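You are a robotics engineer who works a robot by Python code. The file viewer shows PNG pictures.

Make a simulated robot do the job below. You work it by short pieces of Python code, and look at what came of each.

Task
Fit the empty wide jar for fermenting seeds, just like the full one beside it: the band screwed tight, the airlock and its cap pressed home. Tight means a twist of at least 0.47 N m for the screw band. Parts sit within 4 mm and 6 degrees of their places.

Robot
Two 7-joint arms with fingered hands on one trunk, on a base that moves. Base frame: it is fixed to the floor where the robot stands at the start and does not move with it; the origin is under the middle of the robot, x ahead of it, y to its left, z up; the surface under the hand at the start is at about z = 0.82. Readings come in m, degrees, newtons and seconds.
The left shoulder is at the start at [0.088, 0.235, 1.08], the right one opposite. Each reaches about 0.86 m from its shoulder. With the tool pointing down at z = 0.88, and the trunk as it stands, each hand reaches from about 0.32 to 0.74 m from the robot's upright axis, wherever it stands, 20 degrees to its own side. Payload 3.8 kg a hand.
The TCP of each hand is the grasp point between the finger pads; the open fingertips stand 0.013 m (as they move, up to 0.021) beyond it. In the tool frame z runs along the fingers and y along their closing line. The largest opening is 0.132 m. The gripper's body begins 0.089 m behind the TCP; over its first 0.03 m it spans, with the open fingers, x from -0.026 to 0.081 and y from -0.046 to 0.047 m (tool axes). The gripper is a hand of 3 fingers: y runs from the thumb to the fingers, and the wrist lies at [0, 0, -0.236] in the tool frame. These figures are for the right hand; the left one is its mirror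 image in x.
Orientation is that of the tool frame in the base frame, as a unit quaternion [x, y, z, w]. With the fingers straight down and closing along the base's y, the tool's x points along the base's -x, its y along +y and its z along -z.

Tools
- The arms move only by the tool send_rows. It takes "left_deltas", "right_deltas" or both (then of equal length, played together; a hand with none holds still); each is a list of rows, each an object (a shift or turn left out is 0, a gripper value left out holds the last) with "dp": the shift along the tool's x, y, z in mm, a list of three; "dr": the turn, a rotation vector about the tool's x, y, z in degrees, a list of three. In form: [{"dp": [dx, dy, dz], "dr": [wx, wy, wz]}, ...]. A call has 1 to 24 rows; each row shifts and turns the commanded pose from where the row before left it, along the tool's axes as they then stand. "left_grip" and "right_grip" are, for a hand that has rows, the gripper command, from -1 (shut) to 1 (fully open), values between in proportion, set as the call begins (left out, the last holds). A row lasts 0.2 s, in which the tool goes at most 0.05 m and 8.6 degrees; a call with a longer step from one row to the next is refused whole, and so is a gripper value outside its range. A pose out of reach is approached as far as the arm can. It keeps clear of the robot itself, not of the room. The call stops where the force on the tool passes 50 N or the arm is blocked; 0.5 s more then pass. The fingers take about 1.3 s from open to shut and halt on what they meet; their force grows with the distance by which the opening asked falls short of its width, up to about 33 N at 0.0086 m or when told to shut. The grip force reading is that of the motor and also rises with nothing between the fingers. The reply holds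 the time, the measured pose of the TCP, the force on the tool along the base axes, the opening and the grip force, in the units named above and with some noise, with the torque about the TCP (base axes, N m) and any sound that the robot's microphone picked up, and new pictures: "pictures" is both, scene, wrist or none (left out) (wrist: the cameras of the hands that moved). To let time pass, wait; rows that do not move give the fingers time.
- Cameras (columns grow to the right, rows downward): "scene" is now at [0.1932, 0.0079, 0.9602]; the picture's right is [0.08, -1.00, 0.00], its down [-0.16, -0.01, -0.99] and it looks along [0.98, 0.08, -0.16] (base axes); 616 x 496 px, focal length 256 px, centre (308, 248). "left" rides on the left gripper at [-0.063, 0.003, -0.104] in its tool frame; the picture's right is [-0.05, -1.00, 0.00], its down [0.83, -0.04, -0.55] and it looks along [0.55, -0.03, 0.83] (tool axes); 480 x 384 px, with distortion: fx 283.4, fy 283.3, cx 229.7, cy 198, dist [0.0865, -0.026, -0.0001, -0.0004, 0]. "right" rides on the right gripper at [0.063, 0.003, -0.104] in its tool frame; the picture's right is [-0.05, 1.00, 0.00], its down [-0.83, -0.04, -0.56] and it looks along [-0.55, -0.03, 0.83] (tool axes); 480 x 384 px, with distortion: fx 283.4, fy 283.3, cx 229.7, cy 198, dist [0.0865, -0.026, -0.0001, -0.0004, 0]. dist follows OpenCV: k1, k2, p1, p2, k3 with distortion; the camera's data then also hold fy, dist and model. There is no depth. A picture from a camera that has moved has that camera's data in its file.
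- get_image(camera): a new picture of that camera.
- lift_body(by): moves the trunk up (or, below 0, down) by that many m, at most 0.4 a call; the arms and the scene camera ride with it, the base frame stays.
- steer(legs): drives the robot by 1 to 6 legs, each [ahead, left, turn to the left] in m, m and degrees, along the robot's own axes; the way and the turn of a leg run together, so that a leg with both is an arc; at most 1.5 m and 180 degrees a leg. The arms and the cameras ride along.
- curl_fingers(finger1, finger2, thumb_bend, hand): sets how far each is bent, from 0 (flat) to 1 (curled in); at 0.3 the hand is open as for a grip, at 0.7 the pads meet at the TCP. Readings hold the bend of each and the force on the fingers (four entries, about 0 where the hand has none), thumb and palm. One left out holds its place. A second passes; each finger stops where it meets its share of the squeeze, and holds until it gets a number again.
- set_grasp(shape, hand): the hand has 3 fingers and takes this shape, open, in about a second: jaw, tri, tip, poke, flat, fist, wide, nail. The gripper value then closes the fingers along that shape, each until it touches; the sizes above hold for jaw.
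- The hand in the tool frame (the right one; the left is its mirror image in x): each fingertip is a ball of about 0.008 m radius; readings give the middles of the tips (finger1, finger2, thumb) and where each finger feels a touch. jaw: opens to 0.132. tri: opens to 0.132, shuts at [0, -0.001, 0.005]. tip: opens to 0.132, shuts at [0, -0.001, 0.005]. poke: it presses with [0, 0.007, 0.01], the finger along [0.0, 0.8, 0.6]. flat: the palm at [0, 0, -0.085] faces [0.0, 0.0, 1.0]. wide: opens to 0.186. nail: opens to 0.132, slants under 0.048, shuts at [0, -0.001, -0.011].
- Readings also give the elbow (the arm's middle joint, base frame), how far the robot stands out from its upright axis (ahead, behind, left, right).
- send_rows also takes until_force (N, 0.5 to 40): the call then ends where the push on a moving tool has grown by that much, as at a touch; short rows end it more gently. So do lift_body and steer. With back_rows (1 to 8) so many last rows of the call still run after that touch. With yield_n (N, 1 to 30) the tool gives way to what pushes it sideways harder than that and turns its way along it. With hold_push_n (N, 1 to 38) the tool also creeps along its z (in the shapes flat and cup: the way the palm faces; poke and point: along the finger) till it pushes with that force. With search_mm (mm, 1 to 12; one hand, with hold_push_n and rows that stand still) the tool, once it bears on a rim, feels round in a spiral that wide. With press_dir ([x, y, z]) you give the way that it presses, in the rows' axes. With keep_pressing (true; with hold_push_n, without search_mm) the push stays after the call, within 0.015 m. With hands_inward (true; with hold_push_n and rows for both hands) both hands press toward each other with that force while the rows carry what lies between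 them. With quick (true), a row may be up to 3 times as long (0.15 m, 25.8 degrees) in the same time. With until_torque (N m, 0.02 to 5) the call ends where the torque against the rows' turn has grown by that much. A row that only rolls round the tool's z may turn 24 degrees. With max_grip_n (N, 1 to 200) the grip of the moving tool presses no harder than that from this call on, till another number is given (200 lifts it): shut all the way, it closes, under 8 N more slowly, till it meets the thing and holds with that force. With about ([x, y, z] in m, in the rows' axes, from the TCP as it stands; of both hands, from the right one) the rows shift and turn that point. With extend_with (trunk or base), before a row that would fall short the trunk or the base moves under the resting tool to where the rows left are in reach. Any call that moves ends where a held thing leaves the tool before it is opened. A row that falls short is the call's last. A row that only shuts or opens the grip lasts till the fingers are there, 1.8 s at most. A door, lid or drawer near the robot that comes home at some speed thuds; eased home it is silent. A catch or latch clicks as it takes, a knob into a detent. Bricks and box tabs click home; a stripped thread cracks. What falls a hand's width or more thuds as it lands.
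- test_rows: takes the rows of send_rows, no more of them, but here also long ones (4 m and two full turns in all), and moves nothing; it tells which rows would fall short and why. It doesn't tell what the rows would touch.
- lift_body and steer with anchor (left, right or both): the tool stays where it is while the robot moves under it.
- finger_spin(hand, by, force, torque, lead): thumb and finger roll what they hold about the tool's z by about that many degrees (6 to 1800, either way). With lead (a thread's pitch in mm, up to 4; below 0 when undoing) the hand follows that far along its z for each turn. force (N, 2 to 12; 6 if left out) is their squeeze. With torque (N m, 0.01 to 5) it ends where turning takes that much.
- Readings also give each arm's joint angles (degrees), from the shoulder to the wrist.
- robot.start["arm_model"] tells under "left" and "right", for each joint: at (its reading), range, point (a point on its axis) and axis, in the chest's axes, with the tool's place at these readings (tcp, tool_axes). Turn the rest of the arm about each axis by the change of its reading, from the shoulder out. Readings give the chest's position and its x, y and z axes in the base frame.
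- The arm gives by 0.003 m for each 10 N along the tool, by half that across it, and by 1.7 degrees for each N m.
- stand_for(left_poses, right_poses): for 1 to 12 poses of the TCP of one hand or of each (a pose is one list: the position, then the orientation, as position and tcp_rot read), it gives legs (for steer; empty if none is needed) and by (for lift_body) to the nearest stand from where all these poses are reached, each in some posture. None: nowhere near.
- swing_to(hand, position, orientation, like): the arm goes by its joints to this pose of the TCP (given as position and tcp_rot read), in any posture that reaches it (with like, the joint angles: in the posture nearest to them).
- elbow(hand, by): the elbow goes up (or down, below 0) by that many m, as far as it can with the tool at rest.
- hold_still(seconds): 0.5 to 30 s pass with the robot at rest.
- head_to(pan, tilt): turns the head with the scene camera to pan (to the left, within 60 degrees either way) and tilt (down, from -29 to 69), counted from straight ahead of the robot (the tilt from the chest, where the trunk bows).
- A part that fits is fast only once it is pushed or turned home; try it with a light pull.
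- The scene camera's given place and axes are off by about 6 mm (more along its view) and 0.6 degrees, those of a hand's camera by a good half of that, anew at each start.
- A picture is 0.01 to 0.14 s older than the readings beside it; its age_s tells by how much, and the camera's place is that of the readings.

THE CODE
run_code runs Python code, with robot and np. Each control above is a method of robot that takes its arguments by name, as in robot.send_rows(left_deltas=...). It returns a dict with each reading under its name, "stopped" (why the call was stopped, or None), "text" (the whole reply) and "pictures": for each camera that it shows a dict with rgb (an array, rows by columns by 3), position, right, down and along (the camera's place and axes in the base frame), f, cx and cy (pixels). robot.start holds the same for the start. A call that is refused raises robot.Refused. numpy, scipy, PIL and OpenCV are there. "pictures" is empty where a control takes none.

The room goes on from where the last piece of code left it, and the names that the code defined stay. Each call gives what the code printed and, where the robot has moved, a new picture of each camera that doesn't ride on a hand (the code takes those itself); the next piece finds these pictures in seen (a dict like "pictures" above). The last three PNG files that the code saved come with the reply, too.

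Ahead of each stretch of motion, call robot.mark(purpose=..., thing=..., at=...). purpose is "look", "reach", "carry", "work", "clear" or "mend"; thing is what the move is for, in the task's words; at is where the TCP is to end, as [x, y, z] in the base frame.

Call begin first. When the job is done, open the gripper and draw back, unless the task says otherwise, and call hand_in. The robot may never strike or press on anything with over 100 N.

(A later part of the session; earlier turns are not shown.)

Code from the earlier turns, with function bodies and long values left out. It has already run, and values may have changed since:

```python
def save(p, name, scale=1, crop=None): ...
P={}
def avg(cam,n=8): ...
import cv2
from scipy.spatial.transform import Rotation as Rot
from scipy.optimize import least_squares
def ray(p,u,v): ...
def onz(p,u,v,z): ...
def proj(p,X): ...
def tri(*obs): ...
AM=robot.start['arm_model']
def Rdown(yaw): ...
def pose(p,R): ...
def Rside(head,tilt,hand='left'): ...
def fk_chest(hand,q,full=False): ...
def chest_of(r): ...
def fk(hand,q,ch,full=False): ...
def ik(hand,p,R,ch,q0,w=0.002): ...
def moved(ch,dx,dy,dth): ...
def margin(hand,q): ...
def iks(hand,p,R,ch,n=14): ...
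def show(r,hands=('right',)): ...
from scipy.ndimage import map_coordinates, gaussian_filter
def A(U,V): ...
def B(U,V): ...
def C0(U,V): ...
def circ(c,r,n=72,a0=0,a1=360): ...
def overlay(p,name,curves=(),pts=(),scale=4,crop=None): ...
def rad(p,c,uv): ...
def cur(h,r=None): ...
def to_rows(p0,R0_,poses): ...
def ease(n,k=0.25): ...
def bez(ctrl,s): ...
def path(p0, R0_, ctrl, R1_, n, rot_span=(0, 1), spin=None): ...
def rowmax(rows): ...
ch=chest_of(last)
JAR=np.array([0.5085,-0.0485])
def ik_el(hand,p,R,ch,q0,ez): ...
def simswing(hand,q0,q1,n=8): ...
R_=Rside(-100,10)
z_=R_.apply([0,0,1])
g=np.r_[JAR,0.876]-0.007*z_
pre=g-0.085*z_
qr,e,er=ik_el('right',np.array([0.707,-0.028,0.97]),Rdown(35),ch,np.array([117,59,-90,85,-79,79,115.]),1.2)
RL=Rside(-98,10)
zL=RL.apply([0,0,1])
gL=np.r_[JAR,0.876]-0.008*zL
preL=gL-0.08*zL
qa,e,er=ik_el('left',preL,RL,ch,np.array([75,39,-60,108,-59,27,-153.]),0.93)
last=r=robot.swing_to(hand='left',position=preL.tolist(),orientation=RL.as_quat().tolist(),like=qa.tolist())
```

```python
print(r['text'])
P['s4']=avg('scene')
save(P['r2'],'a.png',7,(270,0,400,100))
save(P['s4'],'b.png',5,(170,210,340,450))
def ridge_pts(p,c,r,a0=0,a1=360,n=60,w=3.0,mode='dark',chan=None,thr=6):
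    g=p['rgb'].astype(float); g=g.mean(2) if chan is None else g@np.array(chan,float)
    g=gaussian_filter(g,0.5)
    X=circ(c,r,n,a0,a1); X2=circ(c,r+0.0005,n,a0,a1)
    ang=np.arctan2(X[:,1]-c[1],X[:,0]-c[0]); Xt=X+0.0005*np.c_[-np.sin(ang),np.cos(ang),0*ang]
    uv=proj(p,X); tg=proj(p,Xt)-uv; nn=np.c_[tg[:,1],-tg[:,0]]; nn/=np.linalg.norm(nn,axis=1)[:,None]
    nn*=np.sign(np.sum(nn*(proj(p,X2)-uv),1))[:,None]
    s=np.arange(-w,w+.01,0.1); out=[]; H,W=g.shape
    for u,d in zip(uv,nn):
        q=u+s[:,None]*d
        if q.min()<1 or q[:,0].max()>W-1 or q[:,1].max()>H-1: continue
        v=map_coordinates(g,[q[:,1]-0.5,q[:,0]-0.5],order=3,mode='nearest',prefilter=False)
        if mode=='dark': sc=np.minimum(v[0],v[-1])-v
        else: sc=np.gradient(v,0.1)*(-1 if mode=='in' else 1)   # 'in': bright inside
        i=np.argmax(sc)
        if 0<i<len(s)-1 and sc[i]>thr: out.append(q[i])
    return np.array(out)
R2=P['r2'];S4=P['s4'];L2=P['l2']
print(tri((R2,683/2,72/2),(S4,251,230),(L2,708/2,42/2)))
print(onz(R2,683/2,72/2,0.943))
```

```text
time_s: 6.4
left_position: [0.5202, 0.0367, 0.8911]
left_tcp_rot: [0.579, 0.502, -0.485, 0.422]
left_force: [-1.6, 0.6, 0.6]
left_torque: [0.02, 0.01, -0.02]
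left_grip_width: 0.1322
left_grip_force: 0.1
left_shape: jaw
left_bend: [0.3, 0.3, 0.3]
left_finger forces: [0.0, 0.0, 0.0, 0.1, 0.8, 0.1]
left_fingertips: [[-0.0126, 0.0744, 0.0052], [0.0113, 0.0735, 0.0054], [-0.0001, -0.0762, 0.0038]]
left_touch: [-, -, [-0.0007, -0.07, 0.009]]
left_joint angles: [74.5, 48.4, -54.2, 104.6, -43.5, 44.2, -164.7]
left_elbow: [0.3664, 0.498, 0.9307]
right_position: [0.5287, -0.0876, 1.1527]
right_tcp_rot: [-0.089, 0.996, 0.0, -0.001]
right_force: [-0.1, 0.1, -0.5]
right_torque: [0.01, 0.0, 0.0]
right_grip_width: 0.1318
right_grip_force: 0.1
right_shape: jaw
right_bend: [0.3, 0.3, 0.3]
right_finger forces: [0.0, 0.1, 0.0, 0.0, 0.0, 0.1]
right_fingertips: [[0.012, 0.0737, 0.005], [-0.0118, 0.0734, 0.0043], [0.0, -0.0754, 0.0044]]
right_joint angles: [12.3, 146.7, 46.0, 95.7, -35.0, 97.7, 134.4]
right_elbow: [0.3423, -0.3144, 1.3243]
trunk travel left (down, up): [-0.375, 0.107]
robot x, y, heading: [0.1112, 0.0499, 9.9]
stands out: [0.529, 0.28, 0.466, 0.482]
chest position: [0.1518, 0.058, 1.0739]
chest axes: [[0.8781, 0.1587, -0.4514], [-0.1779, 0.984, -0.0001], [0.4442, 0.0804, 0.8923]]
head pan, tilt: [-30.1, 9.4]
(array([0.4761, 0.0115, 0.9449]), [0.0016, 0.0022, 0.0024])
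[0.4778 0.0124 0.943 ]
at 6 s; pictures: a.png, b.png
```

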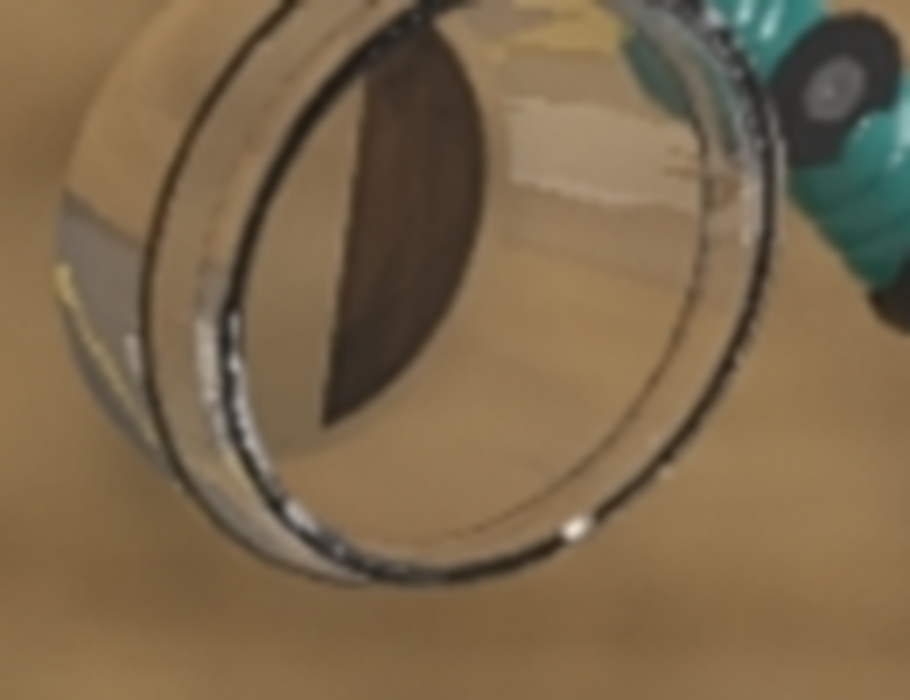

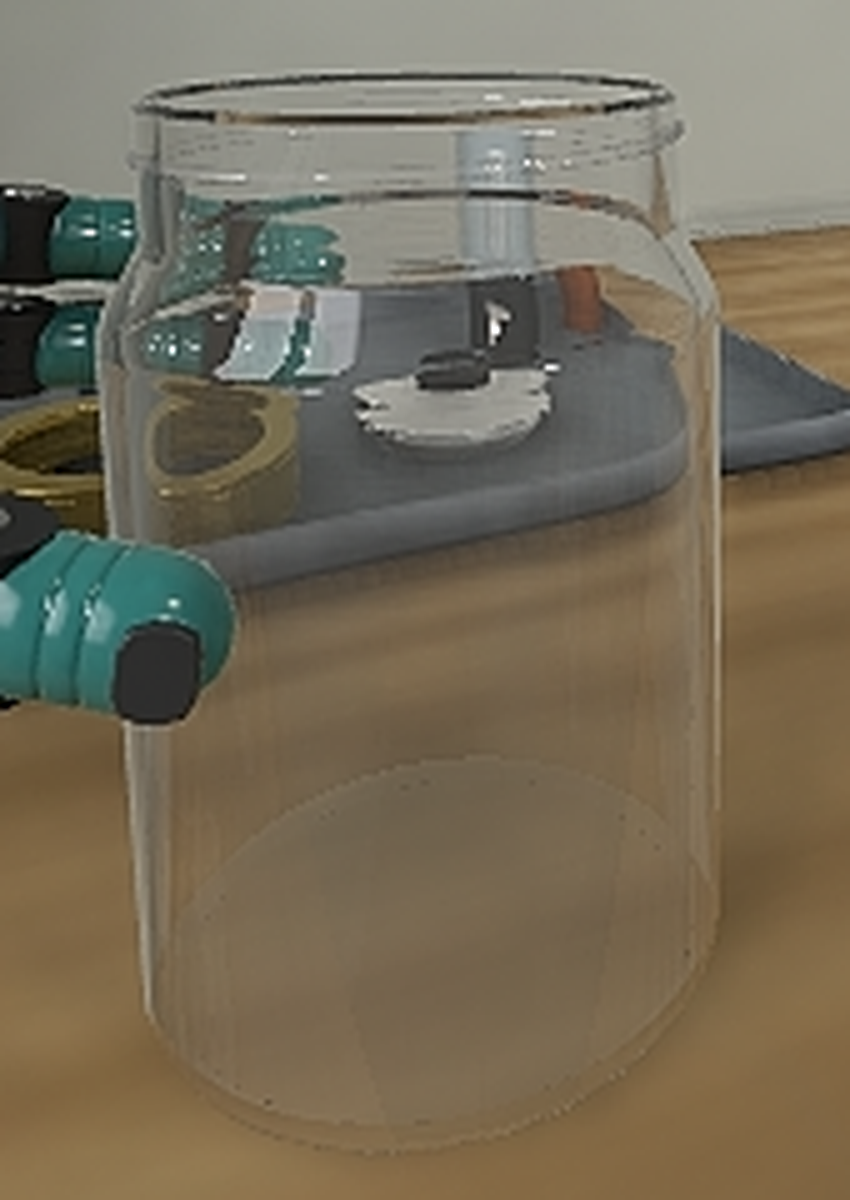

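```python
J2=np.array([0.4768,0.0118])
g2=np.r_[J2,0.876]-0.008*zL
robot.mark(purpose="mend", thing="empty wide jar (take hold of it)", at=g2.tolist())
p0,Q0=cur('left')
ps=path(p0,Q0,[p0+[-0.025,0.002,-0.003],g2],RL,5)
rows=to_rows(p0,Q0,ps); print(rowmax(rows))
last=r=robot.send_rows(left_deltas=rows)
show(r,('left',)); print(r['left_elbow'],g2)
P['l3']=avg('left',4); P['r3']=avg('right',4)
save(P['l3'],'l.png',2); save(P['r3'],'r.png',2)
```

```text
(np.float64(12.3), np.float64(0.0))
t 7.6 stopped: None
left p [0.4782, 0.0217, 0.8775] z [-0.138 -0.975 -0.174] yaw -98.6 F [-0.1, -0.2, -0.2] T [-0.01, -0.03, -0.01]
   w 0.1322 gf 0.0 ff [0.0, 0.0, 0.0, 0.1, 0.0, 0.1] tips [[-0.0126, 0.0744, 0.0052], [0.0113, 0.0735, 0.0054], [-0.0001, -0.0762, 0.0038]] q [67.7, 46.8, -51.8, 112.5, -54.4, 41.0, -157.5]
    left joints allow a turn about the tool's z of : [20.0, -360.0]
[0.3427, 0.4963, 0.901] [0.4779 0.0196 0.8774]
at 8 s; pictures: scene, l.png, r.png
```

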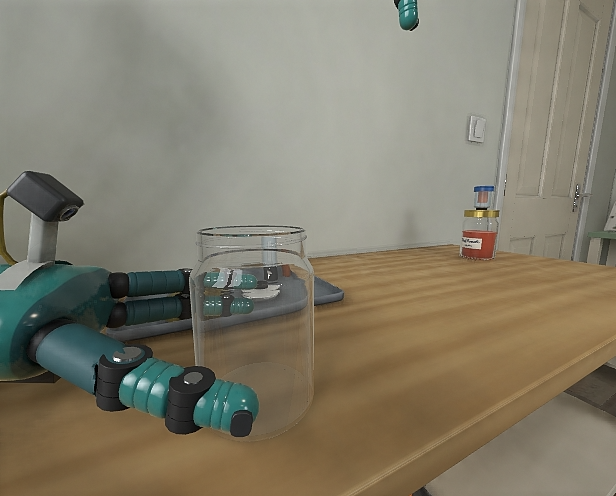

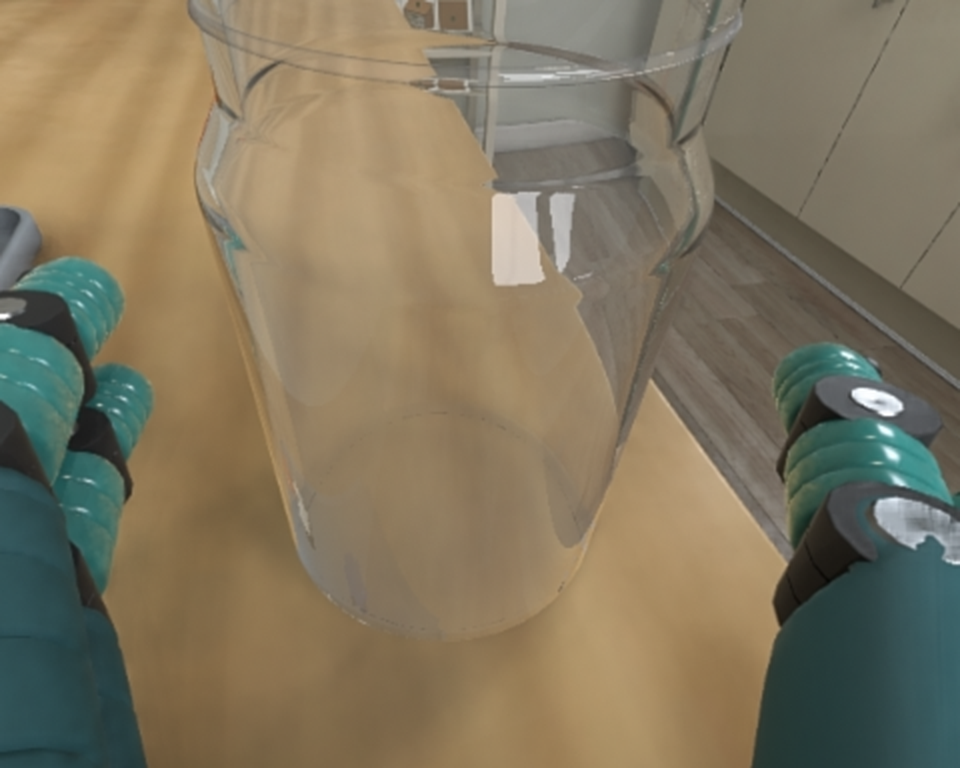

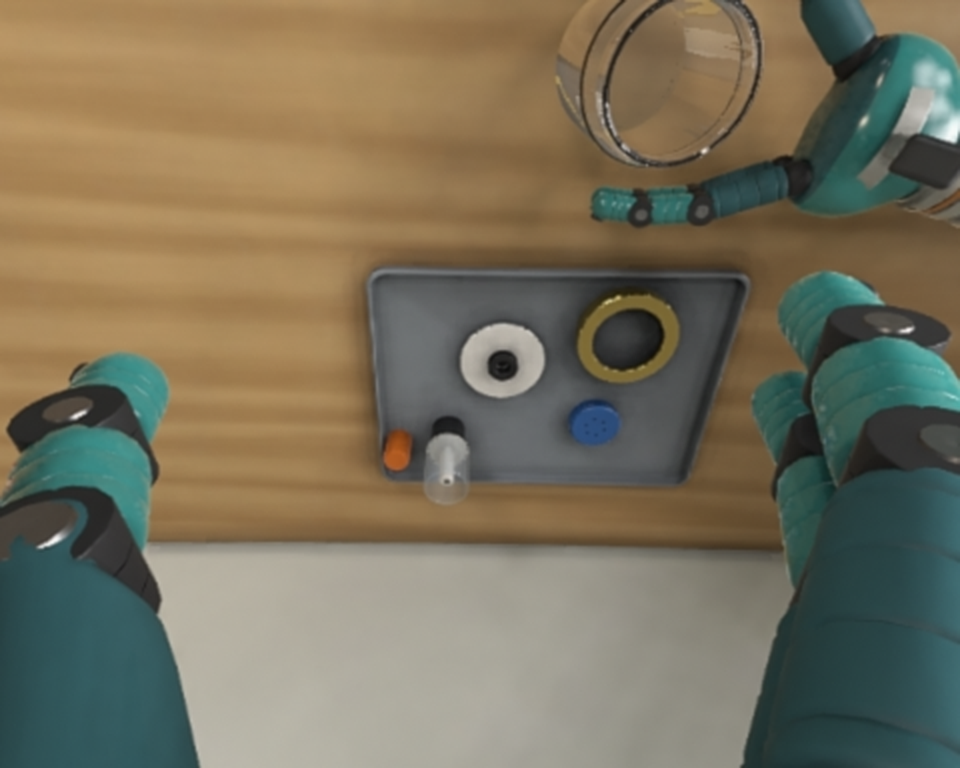

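```python
def track(hand,q,poses,ch):
    q=np.array(q,float); out=[]
    for p_,R_ in poses:
        for it in range(4):
            a,b=fk(hand,q,ch); e=np.r_[p_-a,Rot.from_matrix(R_.as_matrix()@b.T).as_rotvec()]
            J=np.zeros((6,7))
            for i in range(7):
                dq=q.copy(); dq[i]+=0.01; a2,b2=fk(hand,dq,ch); J[:,i]=np.r_[a2-a,Rot.from_matrix(b2@b.T).as_rotvec()]/0.01
            q=q+np.linalg.pinv(J)@e
        out.append((q.copy(),fk(hand,q,ch,True)[2][3]))
    return out
ch=chest_of(last)
print('model of last move',track('left',[74.5, 48.4, -54.2, 104.6, -43.5, 44.2, -164.7],ps,ch)[-1])
last=r=robot.send_rows(left_deltas=[{}],left_grip=-1)
show(r,('left',)); print(r['left_elbow'])
p0,Q0=cur('left')
print('model of next',track('left',r['left_joint angles'],path(p0,Q0,[gL],RL,6),ch)[-1])
P['r4']=avg('right',4); save(P['r4'],'r.png',2)
```

```text
model of last move (array([  72.1119,   49.1572,  -57.9756,  112.4251,  -47.8273,   36.7634,
       -162.4815]), array([0.3524, 0.5042, 0.9208]))
t 11.1 stopped: None
left p [0.478, 0.0219, 0.8775] z [-0.137 -0.975 -0.177] yaw -98.2 F [-2.2, 0.2, 0.0] T [-0.01, 0.0, -0.04]
   w 0.0735 gf 32.8 ff [15.2, 14.9, 0.1, 0.0, 30.7, 0.0] tips [[-0.0128, 0.0468, 0.0053], [0.0121, 0.0462, 0.005], [0.0004, -0.0453, 0.0034]] q [67.7, 46.8, -51.8, 112.4, -54.4, 41.1, -157.6]
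    left_mean force : [-0.13, 0.01, -0.2]
    left_touch : [[-0.0123, 0.0415, 0.005], [0.0114, 0.0416, 0.0064], [0.0, -0.0389, 0.005]]
    right_mean force : [0.05, -0.08, -0.09]
    left joints allow a turn about the tool's z of : [20.0, -360.0]
[0.3427, 0.4963, 0.901]
model of next (array([  74.7201,   36.3413,  -55.977 ,  102.5122,  -57.3249,   39.0236,
       -155.3108]), array([0.3836, 0.4427, 0.8969]))
at 11 s; pictures: scene, r.png
```

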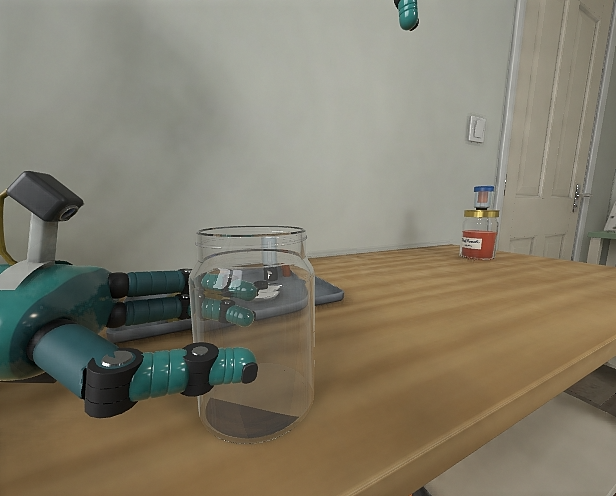

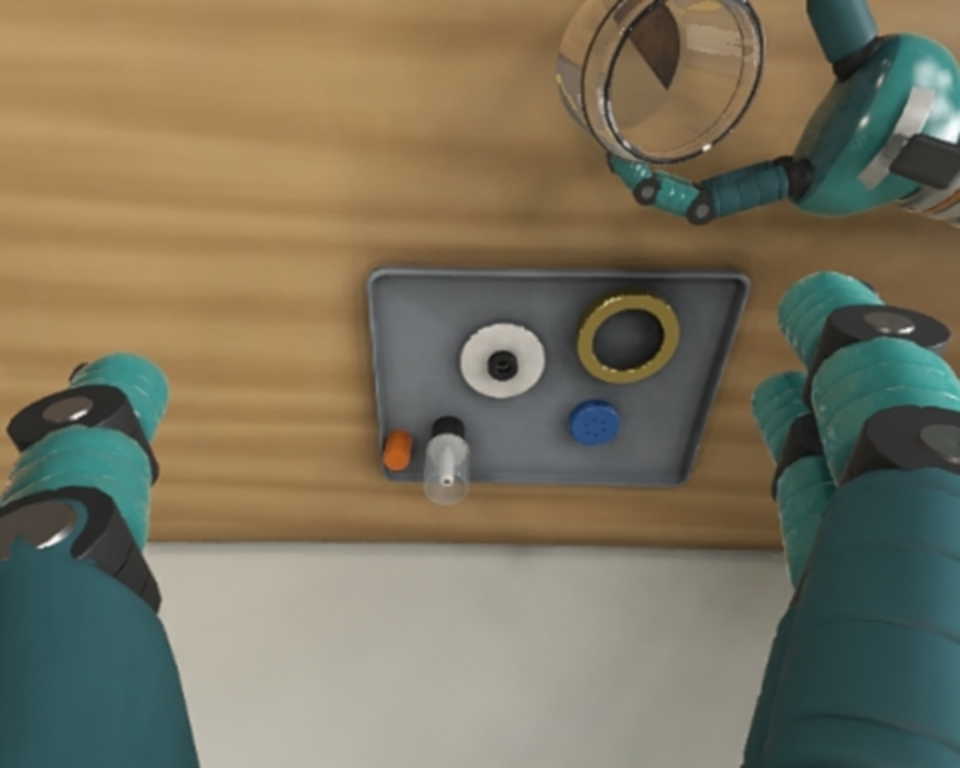

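```python
p0,Q0=cur('left')
zc=Q0.apply([0,0,1]); off=np.r_[J2+[-0.001,0.0],0]-np.r_[p0[:2],0]
Rz=Rot.from_euler('z',10,degrees=True)
pEnd=np.r_[JAR,p0[2]]-Rz.apply(off); QEnd=Rz*Q0
robot.mark(purpose="mend", thing="empty wide jar (back to its place)", at=pEnd.tolist())
ps=path(p0,Q0,[p0+[0,0,0.016],pEnd+[0,0,0.014],pEnd+[0,0,0.003]],QEnd,8,(0.1,0.9))
rows=to_rows(p0,Q0,ps); print(rowmax(rows))
last=r=robot.send_rows(left_deltas=rows)
show(r,('left',)); print(r['left_elbow'],pEnd)
if r['left_elbow'][2]>0.885 and not r['stopped']:
    p1,Q1=cur('left')
    d=Q1.inv().apply([0,0,-1.0])
    last=r=robot.send_rows(left_deltas=[{'dp':(d*1.2).tolist()}]*4,until_force=4)
    show(r,('left',)); print(r['left_elbow'])
P['r5']=avg('right'); P['s5']=avg('scene'); save(P['r5'],'r.png',2); save(P['s5'],'s.png',2)
```

```text
(np.float64(15.1), np.float64(1.9))
t 13.0 stopped: None
left p [0.5093, -0.0388, 0.8803] z [ 0.035 -0.984 -0.173] yaw -87.0 F [0.5, -0.3, -2.8] T [0.04, 0.03, 0.03]
   w 0.0731 gf 33.2 ff [15.7, 15.7, 0.0, 0.1, 30.6, 0.0] tips [[-0.0128, 0.0468, 0.0053], [0.0121, 0.0462, 0.005], [0.0, -0.0444, 0.0039]] q [76.2, 41.8, -62.2, 112.1, -69.2, 22.2, -140.4]
    left_touch : [[-0.0126, 0.0417, 0.006], [0.0106, 0.0423, 0.0055], [-0.0005, -0.0385, 0.0042]]
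    left joints allow a turn about the tool's z of : [40.0, -360.0]
[0.3798, 0.4665, 0.9137] [ 0.5089 -0.0382  0.8775]
t 14.6 stopped: stopped in row 4 (left hand): the force on the tool changed by as much as was asked; the commanded pose now lies on the row's line, as far along as the tool got
left p [0.5077, -0.039, 0.8776] z [ 0.035 -0.984 -0.172] yaw -88.0 F [0.1, 0.3, 0.0] T [-0.03, -0.1, -0.01]
   w 0.073 gf 32.6 ff [15.7, 15.9, 0.0, 0.1, 30.8, 0.0] tips [[-0.0128, 0.0468, 0.0053], [0.012, 0.047, 0.0043], [0.0, -0.0444, 0.0039]] q [75.7, 41.6, -62.0, 111.9, -69.1, 22.4, -141.0]
    left_touch : [[-0.012, 0.0422, 0.006], [0.0107, 0.0415, 0.0061], [0.0, -0.0394, 0.0051]]
    left joints allow a turn about the tool's z of : [30.0, -360.0]
    stopped in row 4 (left hand) : the force on the tool changed by as much as was asked; the commanded pose now lies on the row's line, as far along as the tool got
[0.3803, 0.4662, 0.9088]
at 15 s; pictures: scene, r.png, s.png
```

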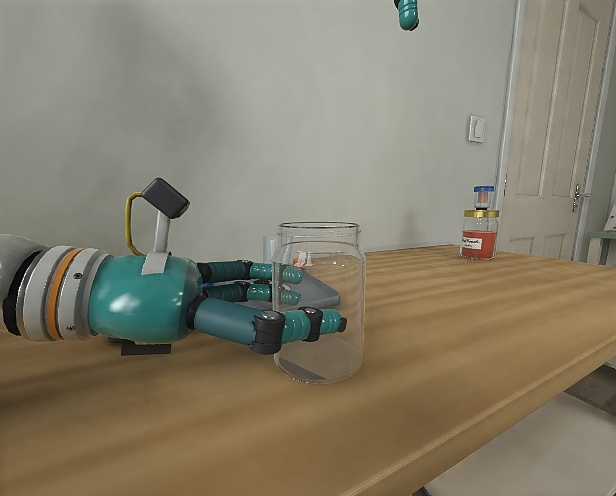

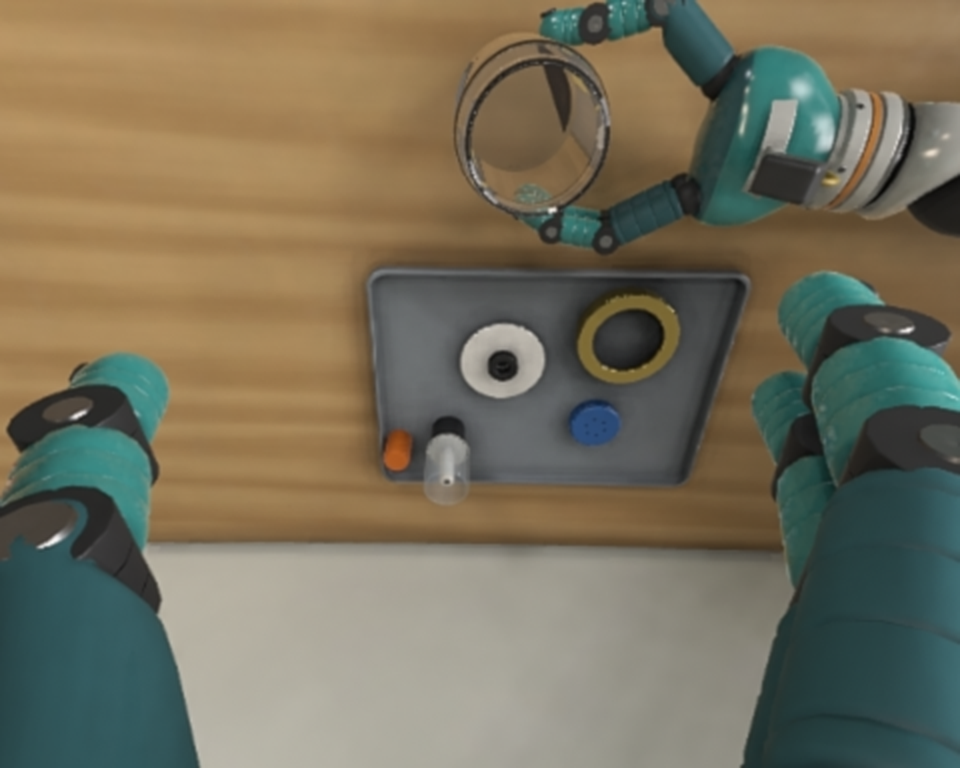

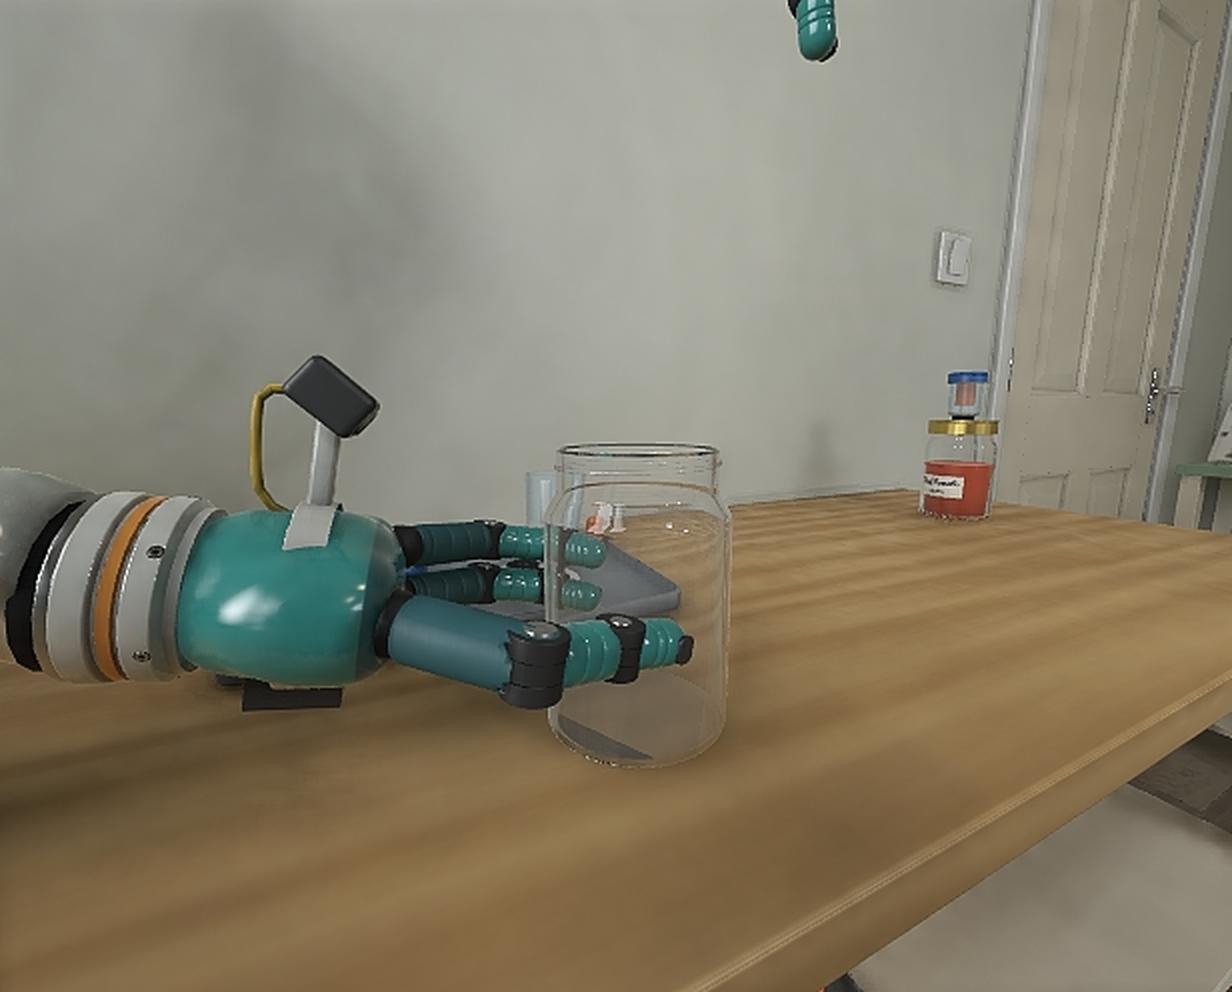

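```python
ch=chest_of(last)
p0,Q0=cur('right')
ps=path(p0,Q0,[[0.66,-0.05,1.10],[0.707,-0.028,0.96]],Rdown(35),12)
rows=to_rows(p0,Q0,ps); print(rowmax(rows))
t=robot.test_rows(right_deltas=rows+[{'dp':[0,0,60]},{'dp':[0,0,60]}]); print(t['text'])
```

```text
(np.float64(28.5), np.float64(2.5))
right hand would fall short: row 5, 6, 7, 8, 9, 10, 11, 12, 13, 14 (row 5: joint 2 at its end (1 is at the shoulder); short by 0.01 m and 1.0 degrees; another posture of the arm reaches the last pose; with extend_with the robot looks for a place from which the rows are in reach)
right fingertips at the last pose, as now bent (base frame): [[0.654, 0.026, 0.836], [0.674, 0.04, 0.836], [0.75, -0.089, 0.837]]
at 15 s; pictures: scene
```

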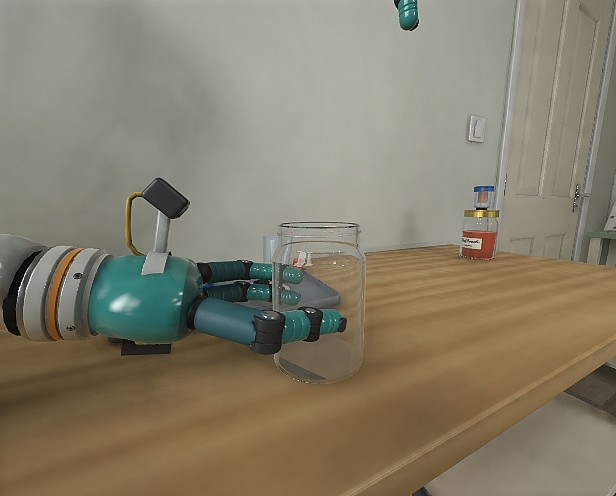

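```python
pS=np.array([0.66,-0.06,1.07])
qr,e,er=ik_el('right',pS,Rdown(30),ch,np.array([132,63,-92,85,-69,89,113.]),1.24); print(np.round(qr),e,margin('right',qr))
simswing('right',last['right_joint angles'],qr,6)
robot.mark(purpose="reach", thing="lid disc with grommet", at=[0.707,-0.028,0.845])
last=r=robot.swing_to(hand='right',position=pS.tolist(),orientation=Rdown(30).as_quat().tolist(),like=qr.tolist())
show(r,('left','right')); print(r['left_elbow'],r['right_elbow'],r['chest position'])
P['r6']=avg('right'); P['s6']=avg('scene'); save(P['r6'],'r.png',2)
```

```text
[142.  70. -89.  88. -63. 100. 120.] 7.997507952675015e-13 14.689167813232913
   0.0 tcp [ 0.527 -0.087  1.153] z [ 0.  0. -1.] y [-0.18  0.98  0.  ] elb [ 0.345 -0.315  1.326] wr [ 0.527 -0.087  1.39 ]
   0.17 tcp [ 0.556 -0.192  1.177] z [ 0.12  0.16 -0.98] y [0.01 0.99 0.17] elb [ 0.305 -0.391  1.29 ] wr [ 0.528 -0.23   1.409]
   0.33 tcp [ 0.579 -0.254  1.15 ] z [ 0.14  0.33 -0.93] y [0.08 0.94 0.34] elb [ 0.307 -0.441  1.228] wr [ 0.547 -0.332  1.371]
   0.5 tcp [ 0.611 -0.249  1.101] z [ 0.06  0.45 -0.89] y [0.03 0.89 0.45] elb [ 0.351 -0.453  1.173] wr [ 0.597 -0.355  1.312]
   0.67 tcp [ 0.64  -0.189  1.064] z [-0.06  0.44 -0.89] y [-0.12  0.89  0.45] elb [ 0.415 -0.426  1.151] wr [ 0.653 -0.294  1.275]
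   0.83 tcp [ 0.654 -0.113  1.053] z [-0.11  0.28 -0.95] y [-0.32  0.9   0.3 ] elb [ 0.471 -0.369  1.176] wr [ 0.679 -0.18   1.278]
   1.0 tcp [ 0.66 -0.06  1.07] z [ 0. -0. -1.] y [-0.5   0.87  0.  ] elb [ 0.49  -0.297  1.24 ] wr [ 0.66  -0.06   1.306]
t 19.5 stopped: None
left p [0.5077, -0.039, 0.8776] z [ 0.032 -0.984 -0.173] yaw -88.4 F [-0.5, -0.4, 0.2] T [-0.01, -0.07, 0.0]
   w 0.073 gf 33.3 ff [15.6, 15.6, 0.1, 0.0, 30.7, 0.1] tips [[-0.0128, 0.0468, 0.0053], [0.0124, 0.0463, 0.005], [0.0, -0.0444, 0.0039]] q [75.7, 41.6, -62.0, 111.9, -69.1, 22.4, -141.0]
right p [0.6598, -0.0606, 1.0701] z [-0.004  0.001 -1.   ] yaw 30.1 F [-0.3, 0.1, 0.4] T [0.02, 0.01, 0.0]
   w 0.1318 gf 0.0 ff [0.1, 0.0, 0.0, 0.0, 0.1, 0.1] tips [[0.012, 0.0737, 0.005], [-0.0118, 0.0734, 0.0043], [0.0, -0.0754, 0.0044]] q [139.1, 69.9, -85.0, 88.0, -64.7, 102.2, 120.1]
    left_touch : [[-0.012, 0.0414, 0.0057], [0.0104, 0.0423, 0.0059], [-0.0002, -0.0387, 0.005]]
[0.3803, 0.4662, 0.9088] [0.4937, -0.2985, 1.2323] [0.1509, 0.0582, 1.0745]
at 20 s; pictures: scene, r.png
```

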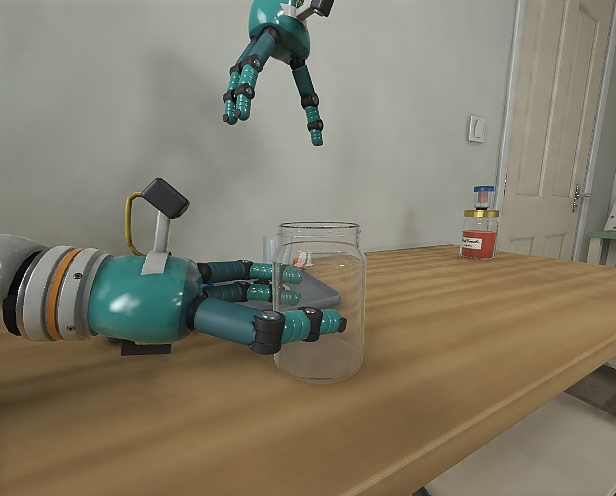

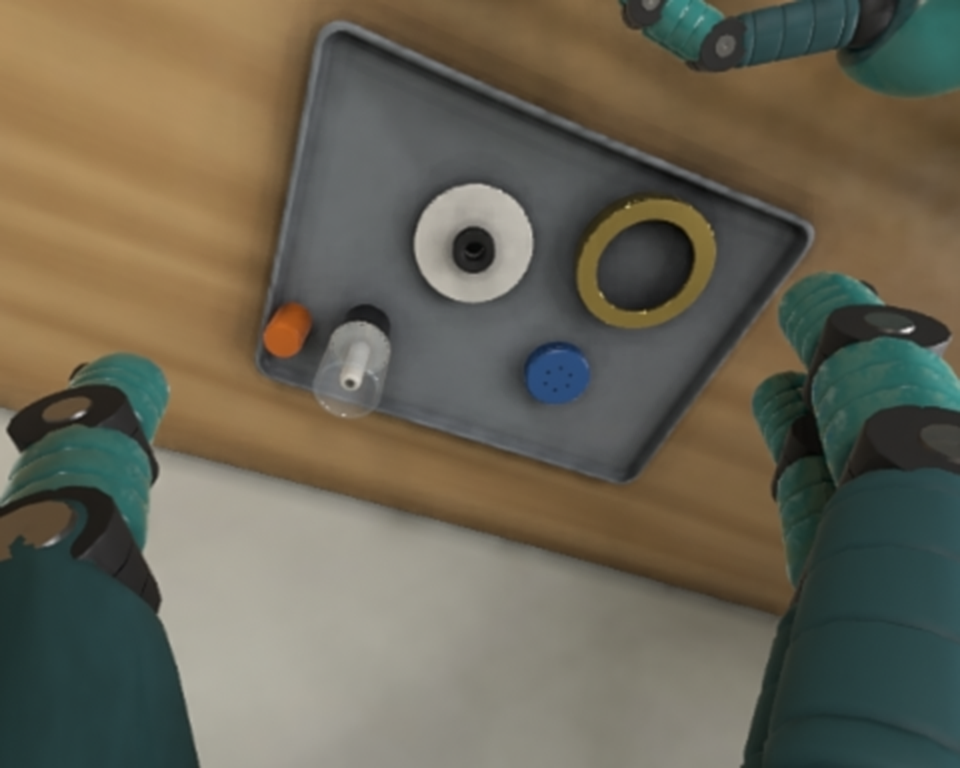

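```python
def gv(w): return float(np.clip(w/0.132*2-1,-1,1))
def move(h,ctrl,R,n,grip=None,rot_span=(0,1),spin=None,tail=0,**kw):
    global last
    p0,Q0=cur(h)
    ps=path(p0,Q0,[np.array(c,float) for c in ctrl],R,n,rot_span,spin)
    rows=to_rows(p0,Q0,ps)+[{}]*tail
    a={h+'_deltas':rows}
    if grip is not None: a[h+'_grip']=grip
    a.update(kw)
    last=robot.send_rows(**a)
    return last
def snap(key,cam='right',n=6):
    P[key]=avg(cam,n); P[key]['read']=last; return P[key]
for k,rr in (('r6',r),): P[k]['read']=rr
print(onz(P['r6'],474/2,243/2,0.829))
r=move('right',[[0.70,-0.033,1.0],[0.707,-0.0285,0.90]],Rdown(15),8,grip=gv(0.05))
show(r)
snap('r7'); snap('s7','scene'); save(P['r7'],'r.png',2.5)
```

```text
[ 0.7032 -0.0258  0.829 ]
t 21.6 stopped: None
right p [0.7087, -0.0274, 0.9008] z [ 0.004 -0.001 -1.   ] yaw 14.8 F [0.7, 0.1, -0.8] T [-0.01, 0.0, 0.03]
   w 0.0449 gf 0.1 ff [0.0, 0.0, 0.0, 0.1, 0.0, 0.0] tips [[0.0111, 0.0304, 0.0054], [-0.0124, 0.0295, 0.0043], [0.0002, -0.0314, 0.0039]] q [125.2, 62.0, -92.4, 86.6, -73.8, 82.7, 134.8]
    left_touch : [[-0.0118, 0.0422, 0.0057], [0.0107, 0.0412, 0.0055], [0.0001, -0.0387, 0.0049]]
    right joints allow a turn about the tool's z of : [40.0, -300.0]
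at 22 s; pictures: scene, r.png
```

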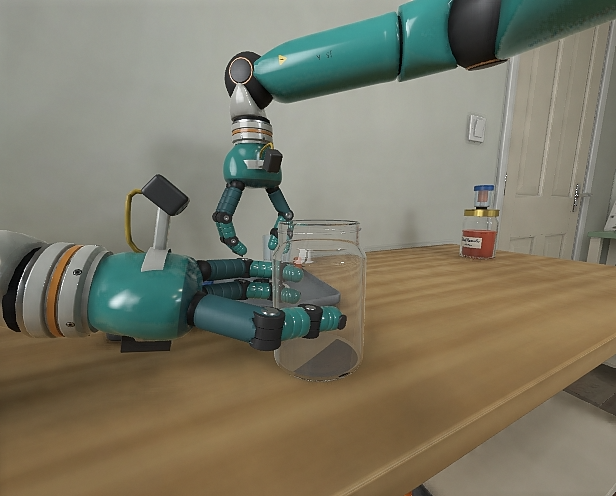

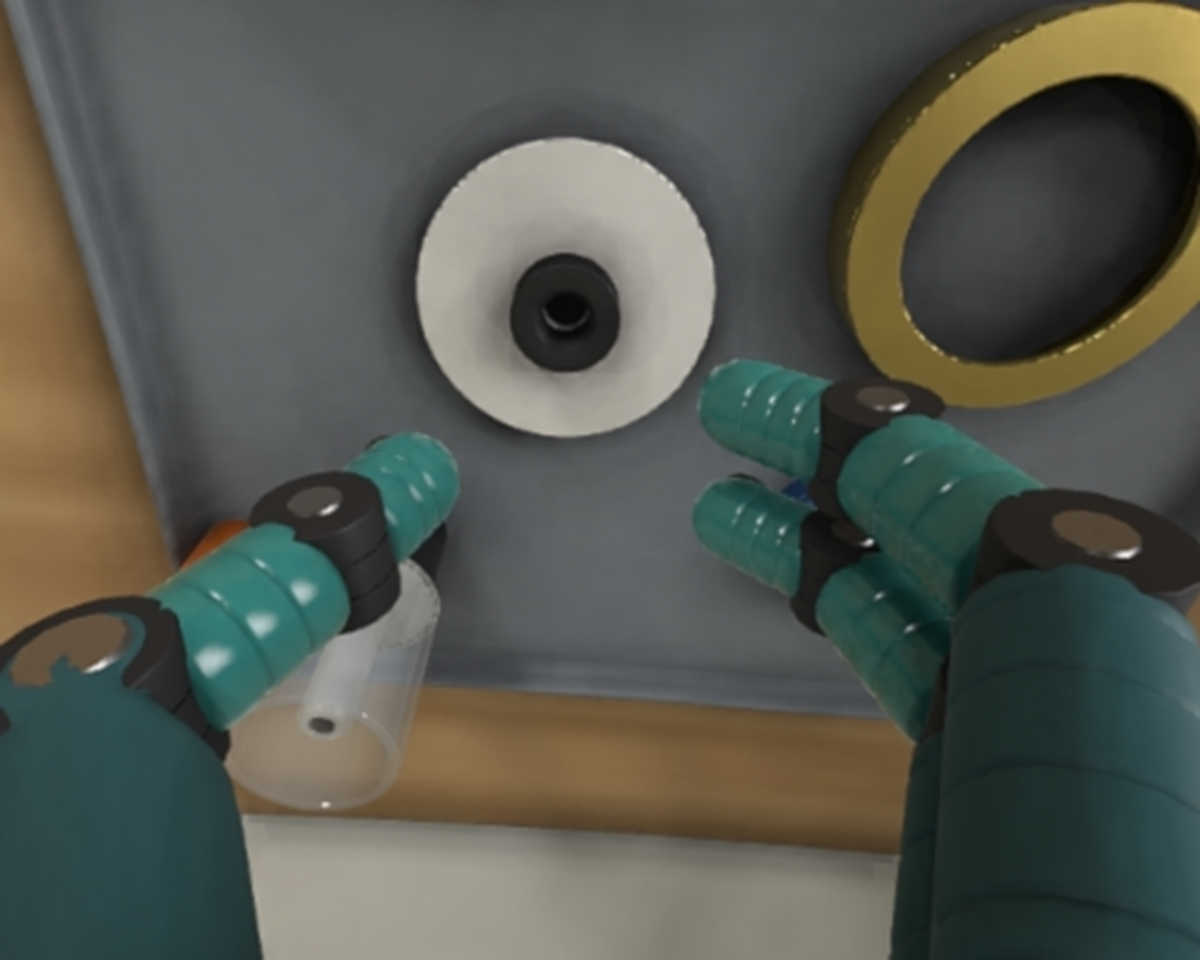

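```python
show(last,('left',)); print(last['chest position'],last['chest axes'])
def corr(p,m,e=None):
    # m: mount correction in the camera's axes (mm, deg); e: per-picture correction (base axes)
    Rc=np.c_[p['right'],p['down'],p['along']]; U,_,Vt=np.linalg.svd(Rc); Rc=U@Vt
    pos=np.array(p['position'])+Rc@np.array(m[:3])/1000; Rn=Rc@Rot.from_rotvec(np.radians(m[3:6])).as_matrix()
    if e is not None:
        pos=pos+np.array(e[:3])/1000; Rn=Rot.from_rotvec(np.radians(e[3:6])).as_matrix()@Rn
    q=dict(p); q.update(position=pos,right=Rn[:,0],down=Rn[:,1],along=Rn[:,2]); return q
def rays(p,uv):
    uv=np.array(uv,float).reshape(-1,2)
    if 'dist' in p:
        K=np.array([[p['f'],0,p['cx']],[0,p['fy'],p['cy']],[0,0,1]])
        xy=cv2.undistortPoints(uv[:,None,:],K,np.array(p['dist'],float))[:,0]
    else: xy=(uv-[p['cx'],p['cy']])/p['f']
    return xy[:,:1]*p['right']+xy[:,1:]*p['down']+p['along']
def circ_res(p,uv,c,rr):
    # pixel distance of uv from the projected circle
    d=rays(p,uv); o=p['position']; X=o+d*((c[2]-o[2])/d[:,2])[:,None]
    a=np.arctan2(X[:,1]-c[1],X[:,0]-c[0])
    for it in range(2):
        Y=np.c_[c[0]+rr*np.cos(a),c[1]+rr*np.sin(a),np.full(len(a),c[2])]
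        Y2=np.c_[c[0]+rr*np.cos(a+.01),c[1]+rr*np.sin(a+.01),np.full(len(a),c[2])]
        u=proj(p,Y); t=proj(p,Y2)-u; tl=np.linalg.norm(t,axis=1); t=t/tl[:,None]; e=uv-u
        if it==0: a=a+np.clip(np.sum(e*t,1)/tl*.01,-.3,.3)
    return e[:,0]*t[:,1]-e[:,1]*t[:,0]
def fit1(p,uv,c,rr,free=(0,1,3)):
    x0=np.r_[c,rr]; free=list(free)
    def f(x):
        y=x0.copy(); y[free]=x/1000; return circ_res(p,uv,y[:3],y[3])
    s=least_squares(f,x0[free]*1000,loss='soft_l1',f_scale=0.3); y=x0.copy(); y[free]=s.x/1000
    return y,s.fun
def extract(p,c,rr,arcs=((0,360),),ws=(5,2),**kw):
    y=np.r_[c,rr]
    for w in ws:
        uv=np.vstack([ridge_pts(p,y[:3],y[3],a,b,max(6,int((b-a)/6)),w=w,**kw).reshape(-1,2) for a,b in arcs])
        y,res=fit1(p,uv,y[:3],y[3])
    return uv[np.abs(res)<0.7],y,res
GOLD=[0.6,0.5,-1.1]; BLUE=[-1,0,1]; ORG=[1,0,-1]
OBS=[]
def add(key,name,c,rr,**kw):
    uv,y,res=extract(P[key],c,rr,**kw); OBS.append((key,name,uv)); print(key,name,y,len(uv),round(float(np.median(np.abs(res))),2)); return y
for key,cpx in (('r0',(260+431/6,110+761/6)),('r1',(250.5,179.2)),('r5',(251.3,180)),('r6',(237,121.5)),('r7',(566/2.5,287/2.5))):
    add(key,'disc',onz(P[key],*cpx,0.829),0.037,mode='in')
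for key,cpx in (('r1',(313.8,168.7)),('r5',(314,169)),('r6',(323.5,131))):
    c=onz(P[key],*cpx,0.838)
    add(key,'bando',c,0.0415,mode='in',chan=GOLD,arcs=((-60,120),),ws=(3,2),thr=3)
    add(key,'bandi',c,0.028,mode='out',chan=GOLD,arcs=((120,300),),ws=(3,2),thr=3)
add('r7','bando',[0.667,0.069,0.838],0.0415,mode='in',chan=GOLD,arcs=((-60,-10),(190,200)),ws=(5,),thr=3)
for key,cpx in (('r0',(260+703/6,110+885/6)),('r1',(297.2,213)),('r5',(297.5,213)),('r6',(279,189))):
    add(key,'blue',onz(P[key],*cpx,0.835),0.023,mode='in',chan=BLUE,arcs=((-70,110) if key!='r0' else (-70,60),),ws=(3,2),thr=3)
def showobs(key,name,scale=3,crop=None,curves=()):
    overlay(P[key],name,curves=curves,pts=[o[2] for o in OBS if o[0]==key],scale=scale,crop=crop)
showobs('r6','a.png',4,(120,70,380,230)); showobs('r7','b.png',2.5); showobs('r5','c.png',5,(180,130,360,260))
```

```text
t 21.6 stopped: None
left p [0.5077, -0.0391, 0.8776] z [ 0.034 -0.984 -0.173] yaw -87.7 F [0.0, 0.0, 0.9] T [0.02, -0.07, -0.01]
   w 0.073 gf 33.1 ff [15.5, 15.5, 0.0, 0.0, 30.7, 0.0] tips [[-0.0128, 0.0468, 0.0053], [0.0124, 0.0463, 0.005], [0.0, -0.0444, 0.0039]] q [76.2, 41.8, -62.1, 112.2, -69.3, 22.2, -140.4]
    left_touch : [[-0.0118, 0.0422, 0.0057], [0.0107, 0.0412, 0.0055], [0.0001, -0.0387, 0.0049]]
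    right joints allow a turn about the tool's z of : [40.0, -300.0]
[0.1513, 0.0572, 1.0725] [[0.8772, 0.1586, -0.4533], [-0.1779, 0.9841, 0.0], [0.446, 0.0807, 0.8914]]
r0 disc [ 0.715  -0.0245  0.829   0.0373] 60 0.11
r1 disc [ 0.7086 -0.028   0.829   0.0369] 60 0.09
r5 disc [ 0.7087 -0.0264  0.829   0.0369] 60 0.1
r6 disc [ 0.7056 -0.0247  0.829   0.0367] 60 0.07
r7 disc [ 0.7061 -0.0293  0.829   0.0368] 60 0.11
r1 bando [0.6709 0.0702 0.838  0.0408] 30 0.01
r1 bandi [0.6703 0.0699 0.838  0.0287] 30 0.03
r5 bando [0.6708 0.0717 0.838  0.0408] 30 0.01
r5 bandi [0.6704 0.0714 0.838  0.0288] 30 0.02
r6 bando [0.6672 0.0737 0.838  0.0411] 30 0.05
r6 bandi [0.6674 0.0734 0.838  0.029 ] 30 0.03
r7 bando [0.6749 0.0615 0.838  0.0304] 7 0.34
r0 blue [0.7684 0.0717 0.835  0.0229] 21 0.08
r1 blue [0.7623 0.0676 0.835  0.0222] 30 0.05
r5 blue [0.762  0.0692 0.835  0.0223] 30 0.01
r6 blue [0.7595 0.0708 0.835  0.0222] 30 0.08
at 22 s; pictures: a.png, b.png, c.png
```

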